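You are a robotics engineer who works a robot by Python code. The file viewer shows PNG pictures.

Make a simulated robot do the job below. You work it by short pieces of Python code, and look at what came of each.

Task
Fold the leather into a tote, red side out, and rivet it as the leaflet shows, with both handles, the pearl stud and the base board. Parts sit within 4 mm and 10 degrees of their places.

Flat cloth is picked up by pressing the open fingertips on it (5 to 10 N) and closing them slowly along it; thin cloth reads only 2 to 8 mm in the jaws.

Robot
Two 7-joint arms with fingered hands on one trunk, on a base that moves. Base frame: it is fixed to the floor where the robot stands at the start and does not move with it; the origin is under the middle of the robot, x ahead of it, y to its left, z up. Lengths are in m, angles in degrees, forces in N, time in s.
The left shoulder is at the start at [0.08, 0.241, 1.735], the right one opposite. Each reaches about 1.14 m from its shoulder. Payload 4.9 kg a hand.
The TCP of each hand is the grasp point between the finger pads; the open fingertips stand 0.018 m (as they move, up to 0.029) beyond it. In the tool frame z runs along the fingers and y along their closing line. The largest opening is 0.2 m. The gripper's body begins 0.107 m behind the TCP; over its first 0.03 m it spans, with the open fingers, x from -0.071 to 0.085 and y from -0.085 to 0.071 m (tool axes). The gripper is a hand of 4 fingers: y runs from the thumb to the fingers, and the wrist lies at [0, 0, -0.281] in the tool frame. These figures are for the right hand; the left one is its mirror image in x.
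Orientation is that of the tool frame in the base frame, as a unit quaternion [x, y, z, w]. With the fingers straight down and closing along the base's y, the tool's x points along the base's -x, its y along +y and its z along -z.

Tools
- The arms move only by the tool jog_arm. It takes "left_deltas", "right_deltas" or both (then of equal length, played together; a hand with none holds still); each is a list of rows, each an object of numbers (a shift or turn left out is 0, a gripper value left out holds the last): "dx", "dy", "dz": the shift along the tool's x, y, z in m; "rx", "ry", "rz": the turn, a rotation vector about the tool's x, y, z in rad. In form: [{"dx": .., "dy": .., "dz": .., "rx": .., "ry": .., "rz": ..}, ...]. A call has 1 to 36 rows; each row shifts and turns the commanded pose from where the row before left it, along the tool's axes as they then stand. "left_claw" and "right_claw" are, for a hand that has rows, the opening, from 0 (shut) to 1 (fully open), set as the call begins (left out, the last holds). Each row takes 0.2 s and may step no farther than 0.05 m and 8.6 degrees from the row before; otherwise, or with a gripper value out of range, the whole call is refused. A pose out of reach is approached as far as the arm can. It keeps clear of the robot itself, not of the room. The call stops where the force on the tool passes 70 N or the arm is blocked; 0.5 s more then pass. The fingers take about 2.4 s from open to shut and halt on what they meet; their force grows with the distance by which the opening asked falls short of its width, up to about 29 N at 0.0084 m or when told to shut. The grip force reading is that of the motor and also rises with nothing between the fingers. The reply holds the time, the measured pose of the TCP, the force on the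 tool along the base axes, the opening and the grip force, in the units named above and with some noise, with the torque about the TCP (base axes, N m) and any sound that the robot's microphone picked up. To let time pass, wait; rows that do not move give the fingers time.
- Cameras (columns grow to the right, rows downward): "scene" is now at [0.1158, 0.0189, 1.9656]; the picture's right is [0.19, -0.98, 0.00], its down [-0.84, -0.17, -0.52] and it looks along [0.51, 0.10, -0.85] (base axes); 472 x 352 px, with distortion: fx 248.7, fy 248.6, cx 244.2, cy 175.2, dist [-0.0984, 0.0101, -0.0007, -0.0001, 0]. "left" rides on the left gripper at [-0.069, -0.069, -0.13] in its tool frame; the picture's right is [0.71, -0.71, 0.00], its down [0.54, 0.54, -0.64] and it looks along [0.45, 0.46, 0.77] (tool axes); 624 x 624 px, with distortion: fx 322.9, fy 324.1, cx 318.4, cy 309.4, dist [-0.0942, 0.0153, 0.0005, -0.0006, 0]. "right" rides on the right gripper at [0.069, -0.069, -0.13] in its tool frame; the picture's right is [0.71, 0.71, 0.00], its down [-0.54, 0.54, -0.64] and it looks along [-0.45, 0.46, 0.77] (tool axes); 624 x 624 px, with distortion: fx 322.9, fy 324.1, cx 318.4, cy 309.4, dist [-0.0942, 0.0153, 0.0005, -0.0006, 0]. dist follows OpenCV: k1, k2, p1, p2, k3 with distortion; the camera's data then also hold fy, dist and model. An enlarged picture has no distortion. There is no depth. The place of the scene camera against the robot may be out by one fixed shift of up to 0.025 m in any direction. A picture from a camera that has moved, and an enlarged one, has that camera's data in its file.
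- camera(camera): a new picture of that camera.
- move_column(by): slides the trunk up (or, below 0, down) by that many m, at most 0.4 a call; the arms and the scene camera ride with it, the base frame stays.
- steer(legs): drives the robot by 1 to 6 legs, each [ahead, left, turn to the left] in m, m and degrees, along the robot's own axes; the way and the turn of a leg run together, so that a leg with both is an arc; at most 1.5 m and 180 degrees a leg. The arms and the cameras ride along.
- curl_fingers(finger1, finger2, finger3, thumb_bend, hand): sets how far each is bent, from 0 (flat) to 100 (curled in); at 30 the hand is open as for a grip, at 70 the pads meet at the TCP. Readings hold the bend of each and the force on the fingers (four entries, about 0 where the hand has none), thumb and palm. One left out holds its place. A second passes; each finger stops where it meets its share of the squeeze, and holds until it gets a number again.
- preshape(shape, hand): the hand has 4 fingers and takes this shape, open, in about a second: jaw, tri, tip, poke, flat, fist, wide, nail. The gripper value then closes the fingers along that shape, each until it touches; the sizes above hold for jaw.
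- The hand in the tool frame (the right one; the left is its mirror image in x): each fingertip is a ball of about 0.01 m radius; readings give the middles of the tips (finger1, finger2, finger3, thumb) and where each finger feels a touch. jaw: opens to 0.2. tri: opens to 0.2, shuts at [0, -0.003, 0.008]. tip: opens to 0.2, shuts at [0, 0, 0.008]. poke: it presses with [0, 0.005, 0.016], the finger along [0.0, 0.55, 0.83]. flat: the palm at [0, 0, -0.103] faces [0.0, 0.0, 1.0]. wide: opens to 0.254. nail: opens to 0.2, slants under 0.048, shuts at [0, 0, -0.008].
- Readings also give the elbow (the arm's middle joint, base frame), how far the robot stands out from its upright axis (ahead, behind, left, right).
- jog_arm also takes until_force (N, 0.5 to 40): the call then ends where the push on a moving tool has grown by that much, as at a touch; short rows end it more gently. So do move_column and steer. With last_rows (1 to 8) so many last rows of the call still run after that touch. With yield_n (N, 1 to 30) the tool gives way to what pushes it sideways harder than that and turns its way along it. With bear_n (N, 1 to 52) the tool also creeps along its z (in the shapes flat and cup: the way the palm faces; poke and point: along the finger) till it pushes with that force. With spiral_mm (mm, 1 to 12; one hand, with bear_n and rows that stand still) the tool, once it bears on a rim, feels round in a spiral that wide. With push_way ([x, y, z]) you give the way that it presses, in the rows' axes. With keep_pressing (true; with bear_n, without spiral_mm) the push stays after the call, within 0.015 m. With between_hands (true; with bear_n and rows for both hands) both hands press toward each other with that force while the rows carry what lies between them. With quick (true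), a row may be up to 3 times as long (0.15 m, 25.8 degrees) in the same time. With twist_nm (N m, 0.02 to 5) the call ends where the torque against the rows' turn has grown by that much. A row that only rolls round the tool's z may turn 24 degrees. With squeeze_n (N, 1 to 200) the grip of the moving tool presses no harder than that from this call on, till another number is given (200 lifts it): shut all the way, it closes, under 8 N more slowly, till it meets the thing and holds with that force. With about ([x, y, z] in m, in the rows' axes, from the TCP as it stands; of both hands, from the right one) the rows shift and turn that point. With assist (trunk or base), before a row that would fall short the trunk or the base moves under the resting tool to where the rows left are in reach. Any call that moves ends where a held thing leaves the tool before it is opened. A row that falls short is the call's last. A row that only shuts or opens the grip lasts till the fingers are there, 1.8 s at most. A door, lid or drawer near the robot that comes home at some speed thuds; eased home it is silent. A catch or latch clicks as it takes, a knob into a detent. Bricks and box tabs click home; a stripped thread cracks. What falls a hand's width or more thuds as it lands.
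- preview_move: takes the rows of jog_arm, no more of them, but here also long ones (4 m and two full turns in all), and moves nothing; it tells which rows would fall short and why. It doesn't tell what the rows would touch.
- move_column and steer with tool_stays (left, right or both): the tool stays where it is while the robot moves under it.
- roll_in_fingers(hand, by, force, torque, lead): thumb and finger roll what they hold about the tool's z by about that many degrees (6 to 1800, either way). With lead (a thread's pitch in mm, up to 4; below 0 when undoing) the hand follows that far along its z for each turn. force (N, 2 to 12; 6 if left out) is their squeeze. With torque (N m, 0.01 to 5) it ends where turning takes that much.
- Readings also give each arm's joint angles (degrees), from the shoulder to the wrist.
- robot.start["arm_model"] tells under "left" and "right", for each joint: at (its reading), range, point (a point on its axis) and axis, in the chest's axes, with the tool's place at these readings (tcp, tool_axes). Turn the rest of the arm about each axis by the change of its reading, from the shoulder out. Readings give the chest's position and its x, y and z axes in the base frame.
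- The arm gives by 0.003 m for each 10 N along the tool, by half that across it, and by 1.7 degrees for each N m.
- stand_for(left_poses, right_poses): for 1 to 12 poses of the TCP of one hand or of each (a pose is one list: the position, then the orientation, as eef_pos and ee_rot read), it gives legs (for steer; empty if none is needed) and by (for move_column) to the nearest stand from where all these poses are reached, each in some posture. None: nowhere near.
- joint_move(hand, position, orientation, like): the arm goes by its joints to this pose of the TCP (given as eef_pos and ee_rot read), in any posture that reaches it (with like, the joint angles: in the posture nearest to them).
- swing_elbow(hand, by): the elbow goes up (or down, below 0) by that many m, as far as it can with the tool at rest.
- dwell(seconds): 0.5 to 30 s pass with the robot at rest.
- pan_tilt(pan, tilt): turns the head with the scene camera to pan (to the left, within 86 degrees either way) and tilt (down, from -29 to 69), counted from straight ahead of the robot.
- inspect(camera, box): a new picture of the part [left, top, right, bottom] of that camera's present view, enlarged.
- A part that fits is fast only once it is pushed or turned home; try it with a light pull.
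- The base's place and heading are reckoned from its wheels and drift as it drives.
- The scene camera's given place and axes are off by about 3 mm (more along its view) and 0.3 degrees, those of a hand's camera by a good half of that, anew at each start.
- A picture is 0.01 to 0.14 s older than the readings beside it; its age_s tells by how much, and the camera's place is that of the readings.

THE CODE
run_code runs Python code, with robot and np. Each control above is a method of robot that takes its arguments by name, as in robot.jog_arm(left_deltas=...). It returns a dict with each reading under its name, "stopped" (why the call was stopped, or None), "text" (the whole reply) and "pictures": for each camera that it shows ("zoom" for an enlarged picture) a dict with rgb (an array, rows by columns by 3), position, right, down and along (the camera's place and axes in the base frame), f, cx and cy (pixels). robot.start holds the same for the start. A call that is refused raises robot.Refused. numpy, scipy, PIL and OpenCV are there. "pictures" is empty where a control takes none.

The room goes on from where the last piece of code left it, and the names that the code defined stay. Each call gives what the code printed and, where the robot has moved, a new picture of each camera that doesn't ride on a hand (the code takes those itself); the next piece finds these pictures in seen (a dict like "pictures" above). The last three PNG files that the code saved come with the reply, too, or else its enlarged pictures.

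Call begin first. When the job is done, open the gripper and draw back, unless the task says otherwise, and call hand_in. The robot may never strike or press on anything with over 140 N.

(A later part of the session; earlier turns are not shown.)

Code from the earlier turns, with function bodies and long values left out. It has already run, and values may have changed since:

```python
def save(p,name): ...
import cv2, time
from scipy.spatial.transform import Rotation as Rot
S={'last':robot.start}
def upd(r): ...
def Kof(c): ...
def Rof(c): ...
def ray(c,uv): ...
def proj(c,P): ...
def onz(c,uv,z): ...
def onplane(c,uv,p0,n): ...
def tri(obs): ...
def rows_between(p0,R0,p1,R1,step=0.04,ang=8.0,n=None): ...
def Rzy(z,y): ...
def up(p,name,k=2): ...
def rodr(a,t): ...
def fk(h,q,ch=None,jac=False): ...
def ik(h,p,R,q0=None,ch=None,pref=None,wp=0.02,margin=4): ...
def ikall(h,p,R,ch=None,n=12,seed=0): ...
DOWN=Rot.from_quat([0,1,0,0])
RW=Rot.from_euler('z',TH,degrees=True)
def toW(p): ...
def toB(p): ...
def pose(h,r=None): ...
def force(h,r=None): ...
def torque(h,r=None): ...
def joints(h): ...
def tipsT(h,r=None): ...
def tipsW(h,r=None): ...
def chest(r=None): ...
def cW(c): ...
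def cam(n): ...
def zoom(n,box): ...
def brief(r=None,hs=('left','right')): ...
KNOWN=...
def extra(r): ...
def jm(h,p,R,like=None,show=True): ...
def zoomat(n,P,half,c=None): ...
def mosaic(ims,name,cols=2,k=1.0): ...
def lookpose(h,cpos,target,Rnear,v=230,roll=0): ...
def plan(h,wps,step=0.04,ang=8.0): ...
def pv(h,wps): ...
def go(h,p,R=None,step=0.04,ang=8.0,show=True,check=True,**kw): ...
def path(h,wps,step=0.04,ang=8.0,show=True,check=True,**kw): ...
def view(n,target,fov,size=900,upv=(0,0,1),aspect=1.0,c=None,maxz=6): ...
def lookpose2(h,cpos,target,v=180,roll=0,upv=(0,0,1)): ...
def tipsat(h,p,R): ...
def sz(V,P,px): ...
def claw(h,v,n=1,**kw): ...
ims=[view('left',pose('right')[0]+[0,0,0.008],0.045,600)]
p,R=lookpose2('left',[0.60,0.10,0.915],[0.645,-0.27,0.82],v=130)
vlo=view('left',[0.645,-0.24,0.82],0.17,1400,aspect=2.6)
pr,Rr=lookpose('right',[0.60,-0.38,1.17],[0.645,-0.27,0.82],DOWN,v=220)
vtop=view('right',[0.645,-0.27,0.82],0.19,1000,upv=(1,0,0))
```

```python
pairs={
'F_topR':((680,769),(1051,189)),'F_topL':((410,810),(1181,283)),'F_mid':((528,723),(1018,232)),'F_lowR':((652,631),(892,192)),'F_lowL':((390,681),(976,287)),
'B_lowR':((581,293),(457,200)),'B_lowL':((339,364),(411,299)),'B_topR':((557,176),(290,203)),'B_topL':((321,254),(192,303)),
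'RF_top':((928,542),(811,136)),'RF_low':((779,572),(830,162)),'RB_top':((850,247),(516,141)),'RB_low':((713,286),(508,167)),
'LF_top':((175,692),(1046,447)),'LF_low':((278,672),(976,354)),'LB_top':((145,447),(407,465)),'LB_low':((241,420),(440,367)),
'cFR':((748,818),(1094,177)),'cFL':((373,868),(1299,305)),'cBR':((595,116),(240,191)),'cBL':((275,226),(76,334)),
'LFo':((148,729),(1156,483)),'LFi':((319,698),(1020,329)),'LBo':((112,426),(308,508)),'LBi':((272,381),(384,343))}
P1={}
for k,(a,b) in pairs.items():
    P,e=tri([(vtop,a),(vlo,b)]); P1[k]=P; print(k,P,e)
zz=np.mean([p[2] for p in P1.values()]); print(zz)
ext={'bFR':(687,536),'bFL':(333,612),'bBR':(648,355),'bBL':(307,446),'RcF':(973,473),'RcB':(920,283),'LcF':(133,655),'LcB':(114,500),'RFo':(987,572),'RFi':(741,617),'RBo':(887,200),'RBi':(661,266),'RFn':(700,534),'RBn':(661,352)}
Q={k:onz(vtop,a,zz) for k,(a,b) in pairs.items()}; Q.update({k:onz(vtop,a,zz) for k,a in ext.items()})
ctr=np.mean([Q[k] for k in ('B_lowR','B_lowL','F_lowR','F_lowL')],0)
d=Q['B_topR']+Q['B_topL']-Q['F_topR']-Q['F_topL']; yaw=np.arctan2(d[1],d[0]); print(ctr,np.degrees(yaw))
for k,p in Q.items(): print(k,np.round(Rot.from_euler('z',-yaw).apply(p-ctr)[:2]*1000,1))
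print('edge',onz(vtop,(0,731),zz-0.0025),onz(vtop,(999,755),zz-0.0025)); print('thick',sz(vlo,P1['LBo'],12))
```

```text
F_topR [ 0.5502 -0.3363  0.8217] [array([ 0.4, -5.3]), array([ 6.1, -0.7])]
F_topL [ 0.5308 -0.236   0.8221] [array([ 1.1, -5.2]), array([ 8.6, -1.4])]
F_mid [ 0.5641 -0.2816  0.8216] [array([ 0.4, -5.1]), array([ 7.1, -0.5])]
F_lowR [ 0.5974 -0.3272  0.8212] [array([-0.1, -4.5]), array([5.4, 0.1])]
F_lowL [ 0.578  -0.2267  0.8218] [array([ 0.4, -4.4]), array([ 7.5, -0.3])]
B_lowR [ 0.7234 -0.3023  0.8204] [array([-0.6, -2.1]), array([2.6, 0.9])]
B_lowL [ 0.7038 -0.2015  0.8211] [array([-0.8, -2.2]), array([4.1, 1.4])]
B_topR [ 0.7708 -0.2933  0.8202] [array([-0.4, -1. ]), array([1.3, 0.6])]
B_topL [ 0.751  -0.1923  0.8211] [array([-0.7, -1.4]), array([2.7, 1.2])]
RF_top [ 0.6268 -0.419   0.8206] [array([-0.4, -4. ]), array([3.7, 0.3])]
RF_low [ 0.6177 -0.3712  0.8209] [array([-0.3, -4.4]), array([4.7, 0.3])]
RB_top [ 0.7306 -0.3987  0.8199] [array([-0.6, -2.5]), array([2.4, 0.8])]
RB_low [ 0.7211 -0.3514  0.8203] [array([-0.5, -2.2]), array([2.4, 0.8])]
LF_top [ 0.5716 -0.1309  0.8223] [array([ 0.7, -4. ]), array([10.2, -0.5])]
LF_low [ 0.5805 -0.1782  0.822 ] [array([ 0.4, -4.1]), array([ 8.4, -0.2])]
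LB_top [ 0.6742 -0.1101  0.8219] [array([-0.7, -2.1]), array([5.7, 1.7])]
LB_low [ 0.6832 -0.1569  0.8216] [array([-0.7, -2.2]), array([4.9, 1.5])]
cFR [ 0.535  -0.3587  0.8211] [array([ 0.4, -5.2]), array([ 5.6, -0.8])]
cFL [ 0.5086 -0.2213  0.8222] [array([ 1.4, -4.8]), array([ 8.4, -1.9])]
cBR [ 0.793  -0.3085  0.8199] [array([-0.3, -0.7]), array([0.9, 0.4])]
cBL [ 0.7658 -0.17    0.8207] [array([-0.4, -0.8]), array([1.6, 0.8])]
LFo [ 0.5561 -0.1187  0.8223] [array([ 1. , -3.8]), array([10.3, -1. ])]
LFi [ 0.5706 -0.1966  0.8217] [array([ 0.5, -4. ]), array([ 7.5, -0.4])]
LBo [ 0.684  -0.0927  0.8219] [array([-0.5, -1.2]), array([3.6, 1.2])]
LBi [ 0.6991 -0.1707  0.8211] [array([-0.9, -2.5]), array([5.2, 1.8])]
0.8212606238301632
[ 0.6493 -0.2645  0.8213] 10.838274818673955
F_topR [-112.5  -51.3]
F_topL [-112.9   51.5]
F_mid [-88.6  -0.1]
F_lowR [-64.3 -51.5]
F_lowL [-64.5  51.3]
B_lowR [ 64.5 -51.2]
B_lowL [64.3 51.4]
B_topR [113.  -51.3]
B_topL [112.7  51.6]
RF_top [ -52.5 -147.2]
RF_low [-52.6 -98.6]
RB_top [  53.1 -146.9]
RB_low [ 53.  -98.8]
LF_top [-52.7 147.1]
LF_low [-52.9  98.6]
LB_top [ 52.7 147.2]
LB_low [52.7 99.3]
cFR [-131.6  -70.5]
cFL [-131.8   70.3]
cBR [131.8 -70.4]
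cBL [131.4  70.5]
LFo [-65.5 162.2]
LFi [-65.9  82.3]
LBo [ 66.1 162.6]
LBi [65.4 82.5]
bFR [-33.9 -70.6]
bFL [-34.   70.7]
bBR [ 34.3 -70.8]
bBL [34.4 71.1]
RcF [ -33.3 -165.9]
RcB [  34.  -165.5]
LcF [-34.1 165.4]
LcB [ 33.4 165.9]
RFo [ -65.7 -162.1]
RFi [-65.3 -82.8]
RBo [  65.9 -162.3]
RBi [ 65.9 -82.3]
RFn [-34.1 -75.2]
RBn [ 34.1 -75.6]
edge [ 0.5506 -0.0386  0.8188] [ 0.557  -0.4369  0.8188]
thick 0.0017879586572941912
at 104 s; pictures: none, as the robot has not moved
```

```python
LEA=dict(c=np.array([0.6493,-0.2645,0.819]),yaw=np.radians(10.84))
def LW(x,y,z=0): return LEA['c']+Rot.from_euler('z',LEA['yaw']).apply([x,y,z])
def Ld(x,y,z=0): return Rot.from_euler('z',LEA['yaw']).apply([x,y,z])
def WL(p): return Rot.from_euler('z',-LEA['yaw']).apply(np.array(p)-LEA['c'])
def shape(h,s): return upd(robot.preshape(shape=s,hand=h))
def still(h,n=3): return upd(robot.jog_arm(**{h+'_deltas':[{}]*n}))
def touch(h,d,dist,f=2.0,step=0.002,show=True,**kw):
    d=np.array(d,float); d/=np.linalg.norm(d); p,R=pose(h); n=int(np.ceil(dist/step)); dl=R.inv().apply(d*dist/n)
    rows=[dict(dx=float(dl[0]),dy=float(dl[1]),dz=float(dl[2]))]*n
    for i in range(0,n,36):
        r=upd(robot.jog_arm(**{h+'_deltas':rows[i:i+36]},until_force=f,**kw))
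        if r['stopped']: break
    if show: brief(r,(h,))
    return r
Rr=Rzy([0,0,-1],Ld(1,0))
go('right',[0.70,-0.58,0.95],Rr)
shape('right','tip'); claw('right',0.2,3)
go('right',[0.70,-0.58,0.855],Rr)
touch('right',[0,0,-1],0.03,2.0,0.001); still('right',4); brief(hs=('right',)); print(tipsW('right')); print(S['last']['text'])
```

```text
t=106.7 stopped=None
 right: p=[ 0.7    -0.5822  0.9513] z=[ 0.003  0.003 -1.   ] y=[0.983 0.185 0.004] F=[-1.1  0.2  0. ] w=0.1999 gf=0.1 ff=[0.1, 0.1, 0.1, 0.0, 0.1, 0.0] j=[13, 18, 12, 66, -4, -83, -34]
 right joints allow a turn about the tool's z of: [220.0, -140.0]
t=112.4 stopped=None
 right: p=[ 0.7013 -0.58    0.8525] z=[-0.007  0.002 -1.   ] y=[ 0.982  0.187 -0.006] F=[-0.  -0.1  0.5] w=0.0403 gf=0.1 ff=[0.0, 0.0, 0.1, 0.1, 0.0, 0.1] j=[16, 26, 12, 40, -5, -65, -34]
 right joints allow a turn about the tool's z of: [220.0, -140.0]
t=116.2 stopped=stopped in row 17 (right hand): the force on the tool changed by as much as was asked; the commanded pose now lies on the row's line, as far along as the tool got
 right: p=[ 0.7017 -0.5805  0.8393] z=[-0.004  0.002 -1.   ] y=[ 0.983  0.186 -0.004] F=[-0.6  0.7  0.3] w=0.0412 gf=0.1 ff=[0.0, 0.1, 0.0, 0.0, 0.0, 0.0] j=[16, 28, 11, 34, -6, -61, -34]
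 right joints allow a turn about the tool's z of: [210.0, -140.0] | stopped in row 17 (right hand): the force on the tool changed by as much as was asked; the commanded pose now lies on the row's line, as far along as the tool got
t=117.6 stopped=None
 right: p=[ 0.6985 -0.5788  0.8397] z=[-0.005  0.003 -1.   ] y=[ 0.983  0.186 -0.005] F=[0.  0.5 0.4] w=0.0412 gf=0.0 ff=[0.0, 0.0, 0.0, 0.1, 0.0, 0.0] j=[16, 28, 11, 34, -6, -62, -33]
 left_mean force: [0.16, 0.02, -0.06] | right_mean force: [-0.17, -0.03, 0.04] | right joints allow a turn about the tool's z of: [210.0, -140.0]
[[ 0.6716 -0.4351  0.853 ]
 [ 0.7281 -0.5736  0.8313]
 [ 0.7263 -0.7223  0.8522]
 [ 0.6689 -0.5844  0.8325]]
t: 117.6
left_eef_pos: [0.5932, 0.1862, 0.9482]
left_ee_rot: [0.836, -0.114, 0.326, 0.427]
left_ft_force: [0.7, -0.1, 0.3]
left_mean force: [0.16, 0.02, -0.06]
left_ft_torque: [-0.03, 0.01, -0.02]
left_gripper_width: 0.1999
left_gripper_force: 0.0
left_shape: jaw
left_bend: [30.0, 30.0, 30.0, 30.0]
left_finger forces: [0.0, 0.0, 0.1, 0.0, 0.0, 0.0]
left_fingertips: [[-0.1106, 0.0003, 0.0074], [0.0007, 0.1105, 0.0088], [0.1105, 0.0002, 0.0079], [-0.0002, -0.1106, 0.008]]
left_joint angles: [-24.1, 12.0, 48.5, 53.0, 51.9, -88.7, -166.5]
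left_elbow: [0.2062, 0.1782, 1.3036]
right_eef_pos: [0.8691, -0.2599, 0.8397]
right_ee_rot: [0.472, 0.882, -0.001, -0.003]
right_ft_force: [-0.2, 0.5, 0.4]
right_mean force: [-0.17, -0.03, 0.04]
right_ft_torque: [0.04, 0.02, 0.03]
right_gripper_width: 0.0412
right_gripper_force: 0.0
right_shape: tip
right_bend: [0.0, 62.0, 0.0, 62.0]
right_finger forces: [0.0, 0.0, 0.0, 0.1, 0.0, 0.0]
right_fingertips: [[0.1463, 0.0002, -0.0127], [-0.0004, 0.0301, 0.0083], [-0.1461, 0.0007, -0.0131], [0.0, -0.03, 0.0073]]
right_joint angles: [16.2, 27.6, 11.4, 34.3, -5.9, -61.7, -33.4]
right_elbow: [0.5254, -0.2682, 1.3583]
right joints allow a turn about the tool's z of: [210.0, -140.0]
trunk travel left (down, up): [-0.752, 0.088]
robot x, y, heading: [0.1084, -0.1051, 23.9]
stands out: [0.713, 0.3, 0.382, 0.609]
chest position: [0.1191, -0.1033, 1.7348]
chest axes: [[0.9138, 0.4062, -0.0038], [-0.4062, 0.9138, 0.0007], [0.0038, 0.0009, 1.0]]
head pan, tilt: [0.1, 60.0]
at 118 s; pictures: scene
```

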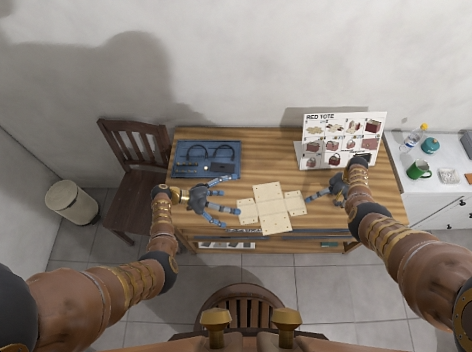

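```python
A=[]
for i in range(8):
    r=upd(robot.dwell(seconds=0.5)); A.append(np.r_[pose('right')[0],pose('left')[0],chest()[0]])
print(np.array(A))
def bear(h,f,n=8,**kw): return upd(robot.jog_arm(**{h+'_deltas':[{}]*n},bear_n=f,**kw))
r=bear('right',3,10); brief(r,('right',)); print(tipsW('right')[[1,3]])
go('right',pose('right')[0]+[0,0,0.02],show=False)
shape('right','nail'); claw('right',0.2,3); print(tipsT('right'))
go('right',[0.70,-0.58,0.832],Rr)
r=bear('right',3,15); brief(r,('right',)); print(tipsW('right')); print(r['text'][-900:])
```

```text
[[ 0.6987 -0.579   0.8398  0.6188 -0.0603  0.9482  0.0693 -0.1416  1.7348]
 [ 0.6987 -0.579   0.8398  0.6188 -0.0603  0.9483  0.0693 -0.1416  1.7348]
 [ 0.6987 -0.579   0.8398  0.6188 -0.0603  0.9483  0.0693 -0.1416  1.7348]
 [ 0.6987 -0.579   0.8398  0.6188 -0.0603  0.9483  0.0693 -0.1416  1.7348]
 [ 0.6987 -0.579   0.8398  0.6188 -0.0603  0.9483  0.0693 -0.1416  1.7348]
 [ 0.6987 -0.579   0.8398  0.6188 -0.0603  0.9483  0.0693 -0.1416  1.7348]
 [ 0.6987 -0.579   0.8398  0.6188 -0.0603  0.9483  0.0693 -0.1416  1.7348]
 [ 0.6987 -0.579   0.8398  0.6188 -0.0603  0.9483  0.0693 -0.1416  1.7348]]
t=123.9 stopped=None
 right: p=[ 0.6987 -0.5785  0.8399] z=[-0.004  0.002 -1.   ] y=[ 0.983  0.186 -0.004] F=[1.1 0.2 2.6] w=0.0392 gf=0.0 ff=[0.0, 2.2, 0.0, 0.1, 0.0, 0.1] j=[16, 28, 11, 34, -6, -62, -33]
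 left_mean force: [0.08, -0.14, -0.01] | right_mean force: [-0.54, -0.24, 2.91] | right_touch: [-, [0.0, 0.0283, 0.02], -, -] | right joints allow a turn about the tool's z of: [210.0, -140.0]
[[ 0.7276 -0.5735  0.8316]
 [ 0.67   -0.5837  0.8316]]
[[ 0.1455 -0.0001 -0.0116]
 [ 0.0006  0.0298 -0.008 ]
 [-0.1441  0.0003 -0.0109]
 [ 0.     -0.0302 -0.0085]]
t=130.2 stopped=None
 right: p=[ 0.7016 -0.5805  0.8341] z=[ 0.002  0.004 -1.   ] y=[0.982 0.189 0.003] F=[-0.3 -0.6 -1.3] w=0.0394 gf=0.0 ff=[0.1, 0.0, 0.0, 0.1, 0.0, 0.0] j=[17, 28, 11, 32, -6, -60, -34]
 right joints allow a turn about the tool's z of: [210.0, -140.0]
t=133.4 stopped=None
 right: p=[ 0.7017 -0.5805  0.8213] z=[ 0.002  0.001 -1.   ] y=[0.982 0.189 0.002] F=[-0.6 -0.2  2. ] w=0.0412 gf=0.1 ff=[0.1, 0.5, 0.0, 0.1, 2.4, 0.0] j=[18, 33, 11, 22, -7, -54, -33]
 left_mean force: [0.09, 0.13, 0.08] | right_mean force: [-0.2, 0.11, 0.79] | right_touch: [-, [0.0, 0.0297, 0.001], -, [0.0001, -0.0289, 0.0017]] | right joints allow a turn about the tool's z of: [210.0, -140.0]
[[ 0.6741 -0.4377  0.833 ]
 [ 0.7309 -0.5743  0.8294]
 [ 0.7293 -0.722   0.8321]
 [ 0.6721 -0.5863  0.8297]]
.5, -0.4, 2.0]
right_mean force: [-0.2, 0.11, 0.79]
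right_ft_torque: [-0.02, 0.03, -0.02]
right_gripper_width: 0.0412
right_gripper_force: 0.1
right_shape: nail
right_bend: [0.0, 67.0, 0.0, 57.0]
right_finger forces: [0.1, 0.5, 0.0, 0.1, 2.4, 0.0]
right_fingertips: [[0.1455, -0.0001, -0.0116], [0.0006, 0.0298, -0.008], [-0.1441, 0.0003, -0.0109], [0.0, -0.0302, -0.0085]]
right_touch: [-, [0.0, 0.0297, 0.001], -, [0.0001, -0.0289, 0.0017]]
right_joint angles: [18.1, 32.6, 11.0, 22.0, -7.0, -54.1, -33.1]
right_elbow: [0.5587, -0.2715, 1.3771]
right joints allow a turn about the tool's z of: [210.0, -140.0]
trunk travel left (down, up): [-0.752, 0.088]
robot x, y, heading: [0.1084, -0.1051, 23.9]
stands out: [0.727, 0.3, 0.382, 0.608]
chest position: [0.1182, -0.104, 1.7338]
chest axes: [[0.9138, 0.4062, -0.0036], [-0.4062, 0.9138, 0.0006], [0.0035, 0.0009, 1.0]]
head pan, tilt: [0.1, 60.0]
at 133 s; pictures: scene
```

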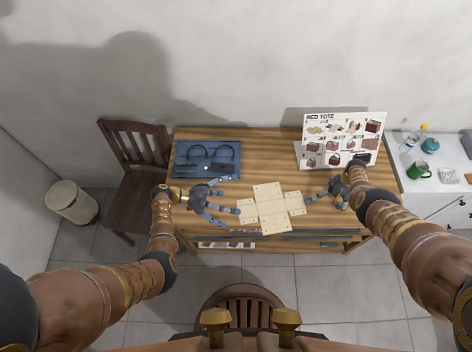

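```python
ZT=0.820; LEA['c'][2]=ZT
go('right',[0.70,-0.58,0.92],Rr,show=False)
r=upd(robot.move_column(by=-0.10,tool_stays='both')); brief()
def settle(t=0.6): return upd(robot.dwell(seconds=t))
def fine(h,p,R=None,tol=0.0005,atol=0.4,it=4,show=True,**kw):
    p=np.array(p,float); R=R or pose(h)[1]
    for i in range(it):
        settle(); p0,R0=pose(h)
        if np.linalg.norm(p-p0)<tol and np.degrees((R0.inv()*R).magnitude())<atol: break
        go(h,p,R,show=False,check=False,**kw)
    else: settle()
    if show: print(h,'fine err',np.round((pose(h)[0]-p)*1000,1),np.round(np.degrees((pose(h)[1]*R.inv()).as_rotvec()),2),'it',i)
claw('right',0.23,3)
Rr=Rot.from_rotvec(Ld(0,1)*np.radians(2.0))*Rzy([0,0,-1],Ld(1,0))
go('right',LW(0.050,-0.122,0.04),Rr); fine('right',LW(0.050,-0.122,0.008),Rr)
print([WL(t) for t in tipsW('right')])
v=view('left',LW(0.05,-0.122,0.015),0.07,1000,aspect=1.8); save(v,'a.png')
```

```text
t=137.0 stopped=None
 left: p=[ 0.6181 -0.0598  0.9476] z=[ 0.102 -0.901 -0.423] y=[-0.669 -0.377  0.641] F=[ 0.1  0.6 -0.2] w=0.1999 gf=0.1 ff=[0.0, 0.1, 0.0, 0.0, 0.0, 0.0] j=[-33, 3, 46, 77, 62, -92, -148]
 right: p=[ 0.6989 -0.5791  0.9214] z=[ 0.003  0.003 -1.   ] y=[0.982 0.189 0.004] F=[-0.4  0.1 -0.4] w=0.0397 gf=0.0 ff=[0.0, 0.1, 0.1, 0.0, 0.1, 0.1] j=[12, 17, 11, 77, -3, -94, -34]
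t=140.5 stopped=None
 right: p=[ 0.7212 -0.3747  0.8604] z=[-0.035 -0.011 -0.999] y=[ 0.981  0.191 -0.037] F=[-0.3 -0.1  0.1] w=0.0468 gf=0.1 ff=[0.0, 0.1, 0.1, 0.0, 0.0, 0.0] j=[-3, 17, 5, 68, -2, -87, -11]
 right joints allow a turn about the tool's z of: [190.0, -170.0]
right fine err [-1.5 -2.7 -0.6] [ 0.38 -0.34 -0.21] it 3
[array([0.0488, 0.0211, 0.0198]), array([ 0.0816, -0.1241,  0.0138]), array([ 0.0487, -0.2674,  0.0173]), array([ 0.0149, -0.1246,  0.017 ])]
at 146 s; pictures: scene, a.png
```

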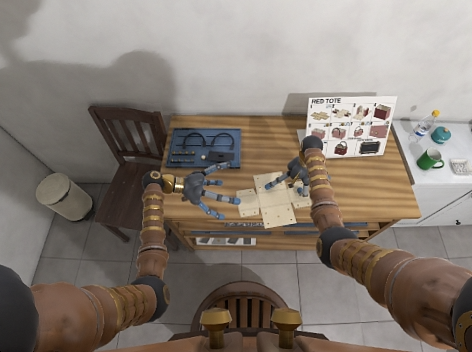

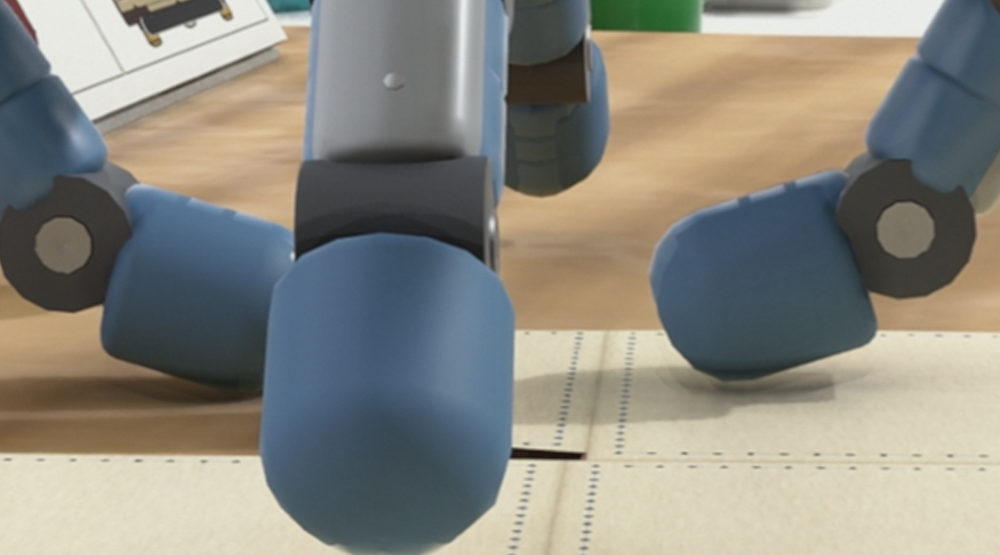

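```python
def step(h,d,n=1,pad=0,**kw):
    p,R=pose(h); dl=R.inv().apply(np.array(d,float)/n)
    return upd(robot.jog_arm(**{h+'_deltas':[dict(dx=float(dl[0]),dy=float(dl[1]),dz=float(dl[2]))]*n+[{}]*pad},**kw))
step('right',[0,0,0.01]); settle()
p0=pose('right')[0]; cum=np.zeros(3)
for d in ([0,0,0],[0,1,0],[0,1,0],[0,1,0],[0,1,0],[0,-1,0],[0,-1,0],[0,-1,0],[0,-1,0],[1,0,0],[1,0,0],[1,0,0],[-1,0,0],[-1,0,0],[-1,0,0],[0,0,1],[0,0,1],[0,0,-1],[0,0,-1]):
    cum+=d; step('right',np.array(d)/1000); a=(pose('right')[0]-p0)*1000; settle(1.0); print(cum,np.round(a,1),np.round((pose('right')[0]-p0)*1000,1),chest()[0],joints('right'))
```

```text
[0. 0. 0.] [ 0.   0.  -0.1] [ 0.   0.  -0.1] [ 0.0676 -0.1398  1.6342] [ -2.6  17.8   4.9  64.1  -1.5 -83.4 -11.4]
[0. 1. 0.] [-0.3  0.5 -0.1] [-0.3  0.5  0. ] [ 0.0676 -0.1398  1.6342] [ -2.7  17.8   4.9  64.1  -1.5 -83.4 -11.3]
[0. 2. 0.] [-1.3  1.5  0.3] [-1.4  1.5  0.2] [ 0.0676 -0.1398  1.6342] [ -2.8  17.9   4.8  64.   -1.5 -83.3 -11.1]
[0. 3. 0.] [-1.5  2.4 -1.5] [-1.5  2.4 -1.5] [ 0.0677 -0.1398  1.6342] [ -2.9  17.9   4.8  64.1  -1.5 -83.3 -11. ]
[0. 4. 0.] [-1.   4.2  0.2] [-1.   4.2  0.2] [ 0.0677 -0.1398  1.6342] [ -3.   17.9   4.8  64.1  -1.5 -83.4 -10.9]
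[0. 3. 0.] [-1.   2.3 -0.2] [-1.2  2.3 -0.3] [ 0.0677 -0.1398  1.6342] [ -2.9  17.9   4.8  64.   -1.5 -83.3 -11.1]
[0. 2. 0.] [-0.4  1.8 -1.7] [-0.4  1.8 -1.7] [ 0.0676 -0.1398  1.6342] [ -2.8  17.9   4.8  64.   -1.5 -83.3 -11.2]
[0. 1. 0.] [-0.9 -0.1 -1.4] [-0.9 -0.1 -1.4] [ 0.0676 -0.1398  1.6342] [ -2.7  17.9   4.8  64.   -1.5 -83.3 -11.3]
[0. 0. 0.] [-0.2 -0.  -0.2] [-0.2 -0.  -0.1] [ 0.0676 -0.1398  1.6342] [ -2.6  17.9   4.9  64.   -1.5 -83.3 -11.4]
[1. 0. 0.] [ 1.2 -0.6  0.3] [ 1.1 -0.7  0.3] [ 0.0676 -0.1398  1.6342] [ -2.6  18.    4.9  63.8  -1.5 -83.3 -11.4]
[2. 0. 0.] [ 1.6 -0.1 -1.8] [ 1.7 -0.2 -1.5] [ 0.0676 -0.1398  1.6342] [ -2.6  18.2   4.9  63.4  -1.5 -83.  -11.4]
[3. 0. 0.] [ 3.5  1.1 -1.2] [ 3.5  1.1 -1.1] [ 0.0678 -0.1398  1.6342] [ -2.6  18.4   4.9  63.2  -1.6 -83.  -11.4]
[2. 0. 0.] [ 1.6 -0.6  0.1] [ 1.6 -0.4  0. ] [ 0.0676 -0.1398  1.6342] [ -2.6  18.2   4.9  63.4  -1.5 -83.1 -11.4]
[1. 0. 0.] [-0.9 -0.7 -1.8] [-0.9 -0.7 -1.9] [ 0.0676 -0.1398  1.6342] [ -2.6  18.1   4.9  63.7  -1.5 -83.2 -11.4]
[0. 0. 0.] [ 0.  -1.  -1.1] [ 0.  -1.  -1.2] [ 0.0676 -0.1398  1.6342] [ -2.6  17.9   4.9  63.9  -1.5 -83.2 -11.4]
[0. 0. 1.] [-0.7  0.2  0. ] [-0.9  0.2 -0.2] [ 0.0676 -0.1398  1.6342] [ -2.6  17.9   4.8  64.1  -1.5 -83.4 -11.3]
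[0. 0. 2.] [-0.2 -0.5  2. ] [-0.3 -0.5  1.8] [ 0.0676 -0.1398  1.6342] [ -2.6  17.8   4.8  64.3  -1.5 -83.6 -11.3]
[0. 0. 1.] [ 0.3 -0.4  0.2] [ 0.3 -0.5  0.3] [ 0.0676 -0.1398  1.6342] [ -2.6  17.9   4.8  64.1  -1.5 -83.4 -11.3]
[0. 0. 0.] [-1.4  0.1 -1.5] [-1.2  0.1 -1.3] [ 0.0676 -0.1398  1.6342] [ -2.6  17.9   4.8  64.   -1.5 -83.3 -11.3]
at 175 s; pictures: scene
```

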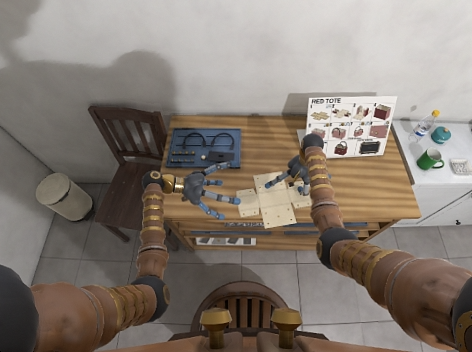

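```python
LOG=[]
def upd(r):
    if 'right_eef_pos' in r:
        S['last']=r
        LOG.append({k:r[k] for k in ('t','left_eef_pos','left_ee_rot','left_joint angles','right_eef_pos','right_ee_rot','right_joint angles','chest position','chest axes','left_ft_force','right_ft_force')})
    return r
settle(); p0=pose('right')[0]; f0=fk('right',joints('right'))[0]; c0=cam('right')['position']; cum=np.zeros(3)
for d in ([0,1,0],[0,1,0],[0,1,0],[0,-1,0],[0,-1,0],[0,-1,0],[1,0,0],[1,0,0],[-1,0,0],[-1,0,0],[0,0,1],[0,0,1],[0,0,-1],[0,0,-1]):
    cum+=d; step('right',np.array(d)/1000); settle(); t0=time.time(); c=cam('right'); p,R=pose('right')
    print(cum,np.round((p-p0)*1000,1),np.round((fk('right',joints('right'))[0]-f0)*1000,1),np.round((c['position']-c0)*1000,1),np.round(R.inv().apply(c['position']-p)*1000,1),c['along'],round(time.time()-t0,2))
```

```text
[0. 1. 0.] [ 1.8 -0.1  1.3] [0.7 1.  0.7] [-0.5  1.5  0.1] [  69.2  -69.7 -129.4] [ 0.5062 -0.3643 -0.7817] 1.94
[0. 2. 0.] [1.1 2.  0.6] [0.1 1.9 1.1] [-1.5  3.3 -0.7] [  69.   -70.  -129.3] [ 0.5079 -0.3638 -0.7808] 1.88
[0. 3. 0.] [0.4 1.8 1. ] [1.2 3.1 0.3] [-0.3  4.7 -0.6] [  70.3  -68.3 -128.8] [ 0.5068 -0.3647 -0.7811] 1.38
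[0. 2. 0.] [ 0.9  1.7 -0.2] [-0.7  2.  -0.3] [-0.3  2.6 -1.9] [  68.4  -69.4 -128.7] [ 0.5073 -0.3642 -0.781 ] 1.45
[0. 1. 0.] [1.1 1.6 0.9] [-0.7  1.  -0.3] [-1.   2.4 -0.5] [  68.5  -70.  -129. ] [ 0.5074 -0.3632 -0.7814] 1.57
[0. 0. 0.] [-0.9 -0.8  1.4] [-0.1  0.9  0.4] [-2.2  1.5 -0.3] [  69.8  -69.  -128.7] [ 0.508  -0.3636 -0.7808] 1.55
[1. 0. 0.] [1.9 0.3 0.7] [1.9 0.1 1. ] [-0.2  1.9 -0.9] [  69.3  -69.8 -128.8] [ 0.5083 -0.3639 -0.7805] 1.41
[2. 0. 0.] [2.2 0.6 0.7] [ 1.3  0.3 -0.1] [ 1.6  1.7 -0.6] [  68.5  -68.5 -129.1] [ 0.5084 -0.364  -0.7804] 1.51
[1. 0. 0.] [1.8 0.7 0.2] [1.5 0.1 1. ] [-0.1  1.3 -1.2] [  68.3  -69.9 -129. ] [ 0.5086 -0.3618 -0.7814] 1.96
[0. 0. 0.] [ 0.9 -1.4  2.1] [-0.   0.9  0.4] [-0.5  1.2  0.2] [  70.1  -69.  -128.5] [ 0.5067 -0.3625 -0.7822] 1.37
[0. 0. 1.] [-0.3  0.2  1. ] [-0.4  0.9  1.1] [-0.9  2.1  1.1] [  69.3  -68.4 -130.5] [ 0.5076 -0.3634 -0.7812] 1.44
[0. 0. 2.] [0.3 0.1 4.1] [1.1 0.8 3.2] [-1.   1.7  2.5] [  69.1  -69.1 -128.8] [ 0.5081 -0.3639 -0.7807] 1.44
[0. 0. 1.] [1.1 0.1 1.4] [0.3 0.8 1.8] [-1.3  2.5  1.8] [  70.2  -70.1 -130.8] [ 0.5084 -0.3638 -0.7805] 1.58
[0. 0. 0.] [0.  0.3 1.4] [0.8 1.  1.4] [-1.7  1.1  0.1] [  68.5  -69.7 -129.1] [ 0.5074 -0.363  -0.7815] 1.35
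at 191 s; pictures: scene
```

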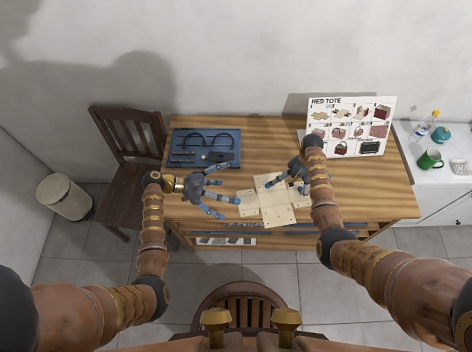

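```python
def rawpose(h,r=None):
    r=r or S['last']
    return toW(r[h+'_eef_pos']), RW.inv()*Rot.from_quat(r[h+'_ee_rot'])
RES={'left':[],'right':[]}
def addres(r):
    for h in RES:
        q=np.array(r[h+'_joint angles']); p,R=rawpose(h,r)
        if RES[h] and np.abs(RES[h][-1][0]-q).max()<0.05 : continue
        pf,Rf,_=fk(h,q,chest(r)); RES[h].append((q,p-pf,(R*Rot.from_matrix(Rf).inv()).as_rotvec()))
for r in LOG: addres(r)
def meas(h,r=None):
    r=r or S['last']; q=np.array(r[h+'_joint angles']); p,R=rawpose(h,r); pf,Rf,_=fk(h,q,chest(r))
    Q=np.array([x[0] for x in RES[h]]); d=np.linalg.norm((Q-q)*[1,1,1,1,.7,.7,.3],axis=1); w=np.exp(-(d/15)**2); n=w.sum()
    if n<0.5: return p,R,0.0008
    bp=(w@np.array([x[1] for x in RES[h]]))/n; br=(w@np.array([x[2] for x in RES[h]]))/n
    v=0.0005**2+0.0009**2/n; k=v/(v+0.0008**2)
    p2=(pf+bp)*(1-k)+p*k; R2=Rot.from_rotvec(br)*Rot.from_matrix(Rf); R2=Rot.from_rotvec((R*R2.inv()).as_rotvec()*k)*R2
    return p2,R2,max(np.sqrt(v*(1-k)),0.0005)
CMD={}
def resync(h):
    p,R,s=meas(h); CMD[h]=[p,R,s*s]
def pose(h,r=None):
    if r is not None and r is not S['last']: return meas(h,r)[:2]
    p,R,s=meas(h); c=CMD.get(h)
    if c is not None and np.linalg.norm(force(h))<2.2 and np.linalg.norm(c[0]-p)<0.003: return c[0].copy(),c[1]
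    return p,R
def cmd(h): return CMD[h][0].copy(),CMD[h][1]
def upd(r):
    if 'right_eef_pos' in r: S['last']=r; addres(r)
    return r
def fuse(h):
    p,R,s=meas(h); c=CMD[h]; F=np.linalg.norm(force(h))
    if F>2.2: return
    if np.linalg.norm(p-c[0])>0.005: print('  [resync',h,np.round((p-c[0])*1000,1),']'); return resync(h)
    k=c[2]/(c[2]+(s*1.3)**2); c[0]=c[0]+k*(p-c[0]); c[1]=Rot.from_rotvec((R*c[1].inv()).as_rotvec()*k)*c[1]; c[2]*=(1-k)
def jog(rows,**kw):
    """rows: dict hand->rows"""
    r=upd(robot.jog_arm(**{h+'_deltas':v for h,v in rows.items()},**kw))
    for h,rw in rows.items():
        if r['stopped'] or 'bear_n' in kw or 'yield_n' in kw or 'about' in kw:
            resync(h); F=force(h)
            if np.linalg.norm(F)>2.2:
                R=CMD[h][1]; CMD[h][0]=CMD[h][0]-R.apply(R.inv().apply(F)*np.array([.00015,.00015,.0003]))
            continue
        c=CMD[h]; L=0;A=0
        for w in rw:
            d=np.array([w.get(k,0) for k in('dx','dy','dz')]); a=np.array([w.get(k,0) for k in('rx','ry','rz')])
            c[0]=c[0]+c[1].apply(d); c[1]=c[1]*Rot.from_rotvec(a); L+=np.linalg.norm(d);A+=np.linalg.norm(a)
        if L+A>0: c[2]+=(0.004*L+0.001*A)**2+0.00005**2; fuse(h)
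    return r
def plan(h,wps,step=0.04,ang=8.0):
    p,R=cmd(h); rows=[]
    for p1,R1 in wps:
        p1=p if p1 is None else np.array(p1,float); R1=R if R1 is None else R1
        rows+=rows_between(p,R,p1,R1,step,ang); p,R=p1,R1
    return rows
def path(h,wps,step=0.04,ang=8.0,show=True,check=True,pad=1,**kw):
    if check:
        t=pv(h,wps)
        if not t.startswith('every row is in reach'): raise RuntimeError(t)
    rows=plan(h,wps,step,ang)+[{}]*pad
    if 'claw' in kw: kw[h+'_claw']=kw.pop('claw')
    for i in range(0,len(rows),36):
        r=jog({h:rows[i:i+36]},**kw)
        if r['stopped']: break
    if show: brief(r,(h,))
    return r
def step(h,d,n=1,pad=0,**kw):
    p,R=cmd(h); dl=R.inv().apply(np.array(d,float)/n)
    if 'claw' in kw: kw[h+'_claw']=kw.pop('claw')
    return jog({h:[dict(dx=float(dl[0]),dy=float(dl[1]),dz=float(dl[2]))]*n+[{}]*pad},**kw)
def touch(h,d,dist,f=2.0,st=0.001,show=True,**kw):
    d=np.array(d,float); d/=np.linalg.norm(d); n=int(np.ceil(dist/st))
    while n>0:
        m=min(n,36); r=step(h,d*st*m,m,until_force=f,**kw); n-=m
        if r['stopped']: break
    if show: brief(r,(h,))
    return r
def claw(h,v,n=1,**kw): return jog({h:[{}]*n},**{h+'_claw':float(v)},**kw)
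def still(h,n=4): return jog({h:[{}]*n})
def bear(h,f,n=8,**kw): return jog({h:[{}]*n},bear_n=f,**kw)
def jm(h,p,R,like=None,show=True):
    kw=dict(hand=h,position=[float(x) for x in toB(p)],orientation=[float(x) for x in (RW*R).as_quat()])
    if like is not None: kw['like']=[float(x) for x in like]
    r=upd(robot.joint_move(**kw)); settle(); resync(h)
    if show: brief(r,(h,))
    return r
def touches(h,r=None):
    return [l for l in (r or S['last'])['text'].split('\n') if l.startswith(h+'_touch')]
def extra(r): return ' | '.join(l for l in r['text'].split('\n') if l and not l.startswith(KNOWN) and 'joints allow' not in l)
settle(); resync('left'); resync('right')
# left camera a bit farther out, to see past the side finger
p,R=lookpose2('left',LW(0.115,0.22,0.085),LW(0.05,-0.122,0.005),v=130); print(tipsat('left',p,R))
```

```text
[[ 0.6426 -0.1603  0.8669]
 [ 0.6434 -0.2255  1.0093]
 [ 0.7991 -0.2243  1.0094]
 [ 0.7991 -0.1606  0.8664]]
at 191 s; pictures: scene
```

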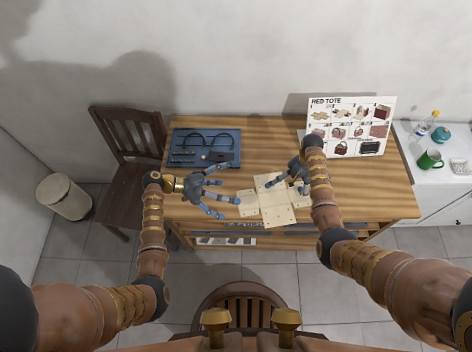

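```python
p,R=lookpose2('left',LW(0.125,0.31,0.095),LW(0.05,-0.122,0.005),v=130); print(tipsat('left',p,R))
go('left',p,R)
go('right',LW(0.052,-0.122,0.006),Rr)
r=bear('right',3,12); brief(r,('right',)); print([WL(t) for t in tipsW('right')[[1,3]]])
v=view('left',LW(0.05,-0.122,0.015),0.06,800,aspect=1.6); c=view('right',pose('right')[0],0.06,800,aspect=1.6,upv=Ld(0,1)); mosaic([v,c],'a.png')
```

```text
[[ 0.6377 -0.0722  0.88  ]
 [ 0.6394 -0.1339  1.0239]
 [ 0.795  -0.1303  1.024 ]
 [ 0.7941 -0.0699  0.8795]]
t=193.0 stopped=None
 left: p=[ 0.7163 -0.0929  0.9552] z=[ 0.014 -0.923 -0.385] y=[-0.704 -0.282  0.652] F=[ 0.7 -0.5  0.5] w=0.1999 gf=0.0 ff=[0.0, 0.0, 0.0, 0.1, 0.0, 0.1] j=[-19, 24, 44, 53, 46, -97, -159]
t=193.6 stopped=None
 right: p=[ 0.7234 -0.3749  0.8255] z=[-0.034 -0.007 -0.999] y=[ 0.982  0.186 -0.035] F=[0.2 0.8 0.4] w=0.0468 gf=0.0 ff=[0.1, 0.1, 0.1, 0.0, 0.1, 0.0] j=[-3, 19, 5, 61, -2, -81, -11]
t=196.1 stopped=None
 right: p=[ 0.7231 -0.3748  0.8227] z=[-0.033 -0.009 -0.999] y=[ 0.983  0.183 -0.034] F=[-0.1 -0.4  3.3] w=0.0473 gf=0.1 ff=[0.0, 0.8, 0.1, 0.0, 2.3, 0.0] j=[-3, 19, 5, 60, -2, -81, -11]
 left_mean force: [0.14, 0.04, 0.0] | right_mean force: [0.27, -0.11, 2.63] | right_touch: [-, [0.001, 0.033, 0.0024], -, [0.0006, -0.0268, 0.002]]
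[array([ 0.0851, -0.122 ,  0.0099]), array([ 0.0194, -0.1216,  0.0114])]
at 196 s; pictures: scene, a.png
```

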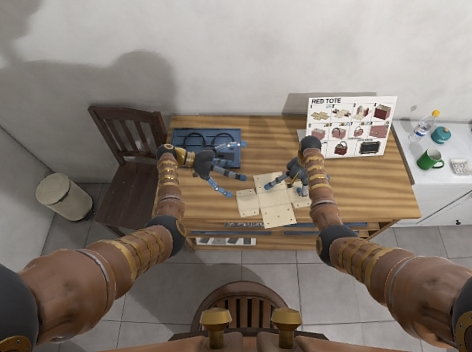

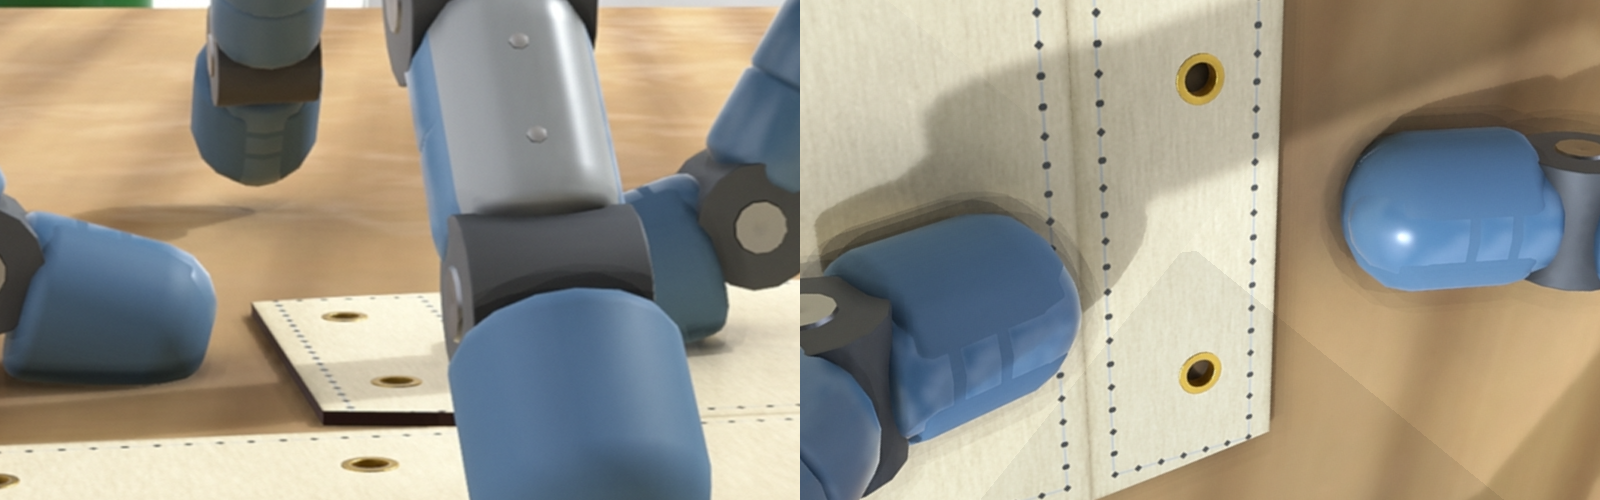

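```python
ims=[]
w=0.046
for k in range(3):
    w-=0.006
    r=step('right',Ld(-0.003,0),1,2,claw=w/0.2,bear_n=4,squeeze_n=6); brief(r,('right',)); print([WL(t) for t in tipsW('right')[[1,3]]])
    ims.append(view('left',LW(0.05,-0.122,0.015),0.05,600,aspect=1.6))
mosaic(ims,'a.png',cols=3)
```

```text
t=197.2 stopped=None
 right: p=[ 0.7206 -0.3744  0.8243] z=[-0.033 -0.    -0.999] y=[ 0.982  0.184 -0.032] F=[0.5 0.3 3.7] w=0.039 gf=0.1 ff=[3.1, 0.0, 0.1, 0.1, 0.0, 0.0] j=[-3, 18, 5, 61, -2, -81, -11]
 left_mean force: [0.13, -0.39, 0.02] | right_mean force: [-0.85, 1.71, 5.41] | right_touch: [[0.136, 0.0002, 0.0034], -, -, -]
[array([ 0.0757, -0.1219,  0.0131]), array([ 0.0218, -0.121 ,  0.0143])]
t=198.3 stopped=None
 right: p=[ 0.718  -0.3771  0.8219] z=[-0.031 -0.005 -1.   ] y=[ 0.983  0.182 -0.031] F=[0.2 1.5 4.3] w=0.0342 gf=0.0 ff=[0.0, 1.9, 0.0, 0.0, 2.6, 0.0] j=[-3, 18, 5, 62, -2, -81, -11]
 left_mean force: [0.03, -0.16, -0.29] | right_mean force: [-0.36, 0.66, 2.44] | right_touch: [-, [0.0003, 0.0168, -0.0014], -, [0.0001, -0.0255, -0.0001]]
[array([ 0.0704, -0.1236,  0.0113]), array([ 0.0221, -0.1234,  0.0115])]
t=199.6 stopped=stopped in row 3 (right hand): the held thing left the tool; the commanded pose is now the measured one
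 right: p=[ 0.7153 -0.377   0.8244] z=[-0.028 -0.014 -0.999] y=[ 0.983  0.183 -0.03 ] F=[ 0.9 -0.   8.5] w=0.0258 gf=6.4 ff=[2.8, 0.0, 5.2, 0.0, 0.0, 0.0] j=[-3, 17, 4, 63, -2, -82, -11]
 left_mean force: [0.46, -0.32, -0.27] | right_mean force: [0.75, 0.7, 3.82] | right_touch: [[0.1376, 0.0, 0.0009], -, [-0.1314, 0.0005, 0.0056], -] | stopped in row 3 (right hand): the held thing left the tool; the commanded pose is now the measured one
[array([ 0.0633, -0.1233,  0.0143]), array([ 0.0248, -0.1229,  0.0151])]
at 200 s; pictures: scene, a.png
```

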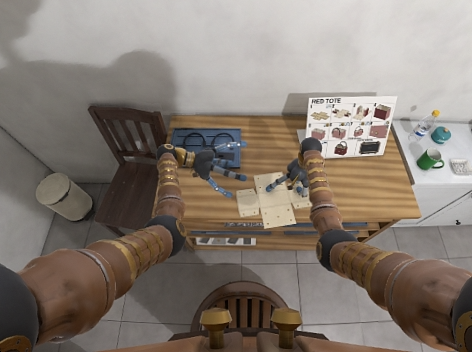

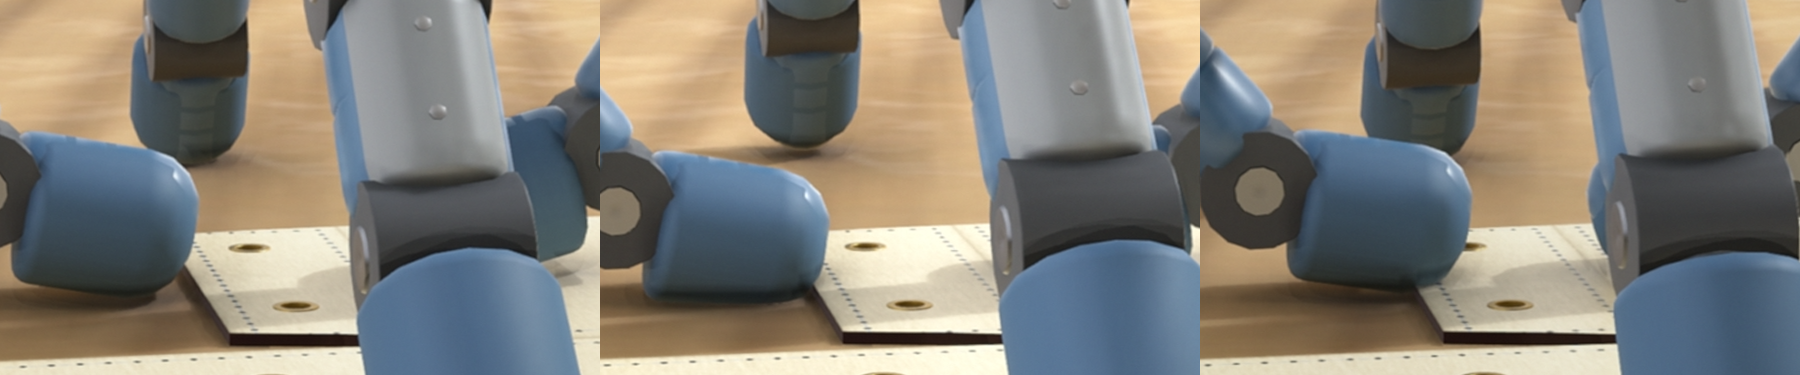

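```python
step('right',[0,0,0.05],2); claw('right',0.23,3,squeeze_n=200); print(tipsT('right'),S['last']['right_bend'])
Rr=Rot.from_rotvec(Ld(0,1)*np.radians(1.0))*Rzy([0,0,-1],Ld(-1,0))
print(joints('right'))
Rm=Rzy([0,0,-1],Ld(0,1))
print(pv('right',[(LW(0.05,-0.122,0.10),Rm),(LW(0.05,-0.122,0.08),Rr)]))
Rm2=Rzy([0,0,-1],Ld(0,-1))
print(pv('right',[(LW(0.05,-0.122,0.10),Rm2),(LW(0.05,-0.122,0.08),Rr)]))
```

```text
[[ 0.1459 -0.0007 -0.0131]
 [ 0.0002  0.0321 -0.0076]
 [-0.1364  0.     -0.0061]
 [ 0.0012 -0.0332 -0.0076]] [0.0, 66.0, 4.0, 55.0]
[ -2.8  15.7   4.5  71.8  -1.7 -89.  -11. ]
every row is in reach
right fingertips at the last pose, as now bent (base frame): [[0.891, -0.185, 0.913], [0.783, -0.082, 0.909], [0.734, 0.05, 0.906], [0.837, -0.046, 0.908]]
every row is in reach
right fingertips at the last pose, as now bent (base frame): [[0.891, -0.185, 0.913], [0.783, -0.082, 0.909], [0.734, 0.05, 0.906], [0.837, -0.046, 0.908]]
at 202 s; pictures: scene
```

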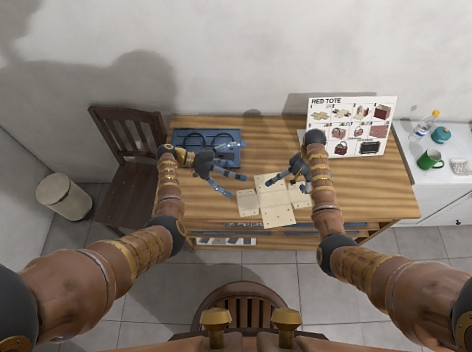

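```python
Rr=Rot.from_rotvec(Ld(0,1)*np.radians(-1.0))*Rzy([0,0,-1],Ld(1,0))
p,R=lookpose2('left',LW(-0.125,0.31,0.085),LW(-0.05,-0.122,0.005),v=130); print(tipsat('left',p,R))
go('left',p,R,show=False)
shape('right','nail'); claw('right',0.23,4); print(tipsT('right'))
path('right',[(LW(-0.047,-0.122,0.04),Rr),(LW(-0.047,-0.122,0.006),Rr)])
r=bear('right',3,12); brief(r,('right',)); print([WL(t) for t in tipsW('right')[[1,3]]])
ims=[view('left',LW(-0.055,-0.122,0.015),0.04,800,aspect=1.6)]
r=step('right',Ld(0.009,0),2,3,claw=0.028/0.2,bear_n=3); brief(r,('right',)); print([WL(t) for t in tipsW('right')])
ims.append(view('left',LW(-0.055,-0.122,0.015),0.04,800,aspect=1.6)); mosaic(ims,'a.png')
```

```text
[[ 0.4426 -0.1376  0.873 ]
 [ 0.4639 -0.1921  1.0182]
 [ 0.6092 -0.1363  1.0183]
 [ 0.5891 -0.0827  0.8725]]
[[ 0.1441 -0.0002 -0.0108]
 [ 0.0003  0.0324 -0.0089]
 [-0.1437 -0.0003 -0.0112]
 [ 0.0003 -0.033  -0.0076]]
t=209.5 stopped=None
 right: p=[ 0.6255 -0.3932  0.8264] z=[ 0.017  0.003 -1.   ] y=[0.982 0.188 0.017] F=[ 0.4  0.2 -0.2] w=0.0468 gf=0.3 ff=[0.0, 0.0, 0.0, 0.1, 0.0, 0.1] j=[-2, 3, 5, 81, 0, -83, -13]
t=212.1 stopped=None
 right: p=[ 0.6261 -0.3943  0.8229] z=[ 0.021  0.003 -1.   ] y=[0.982 0.189 0.022] F=[-0.3  0.5  3.4] w=0.0471 gf=0.1 ff=[0.1, 3.4, 0.0, 0.0, 0.0, 0.0] j=[-2, 3, 5, 81, 0, -83, -13]
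 left_mean force: [0.19, 0.04, -0.08] | right_mean force: [0.09, 0.04, 1.91] | right_touch: [-, [0.0012, 0.0273, 0.0013], -, -]
[array([-0.0161, -0.1229,  0.0113]), array([-0.0803, -0.1229,  0.0098])]
t=213.7 stopped=stopped in row 5 (right hand): the held thing left the tool; the commanded pose is now the measured one
 right: p=[ 0.6353 -0.3911  0.8233] z=[ 0.015  0.009 -1.   ] y=[0.982 0.191 0.017] F=[ 0.4 -0.7  0.8] w=0.0286 gf=0.0 ff=[0.1, 0.8, 0.0, 0.1, 0.0, 0.0] j=[-2, 4, 5, 79, 0, -83, -13]
 left_mean force: [-0.7, -0.05, -0.07] | right_mean force: [-0.9, -0.09, 2.12] | right_touch: [-, [-0.0005, 0.0227, 0.0011], -, -] | stopped in row 5 (right hand): the held thing left the tool; the commanded pose is now the measured one
[array([-0.0383,  0.0212,  0.0151]), array([-0.0146, -0.1212,  0.0124]), array([-0.0377, -0.2674,  0.0151]), array([-0.0598, -0.1221,  0.0107])]
at 214 s; pictures: scene, a.png
```

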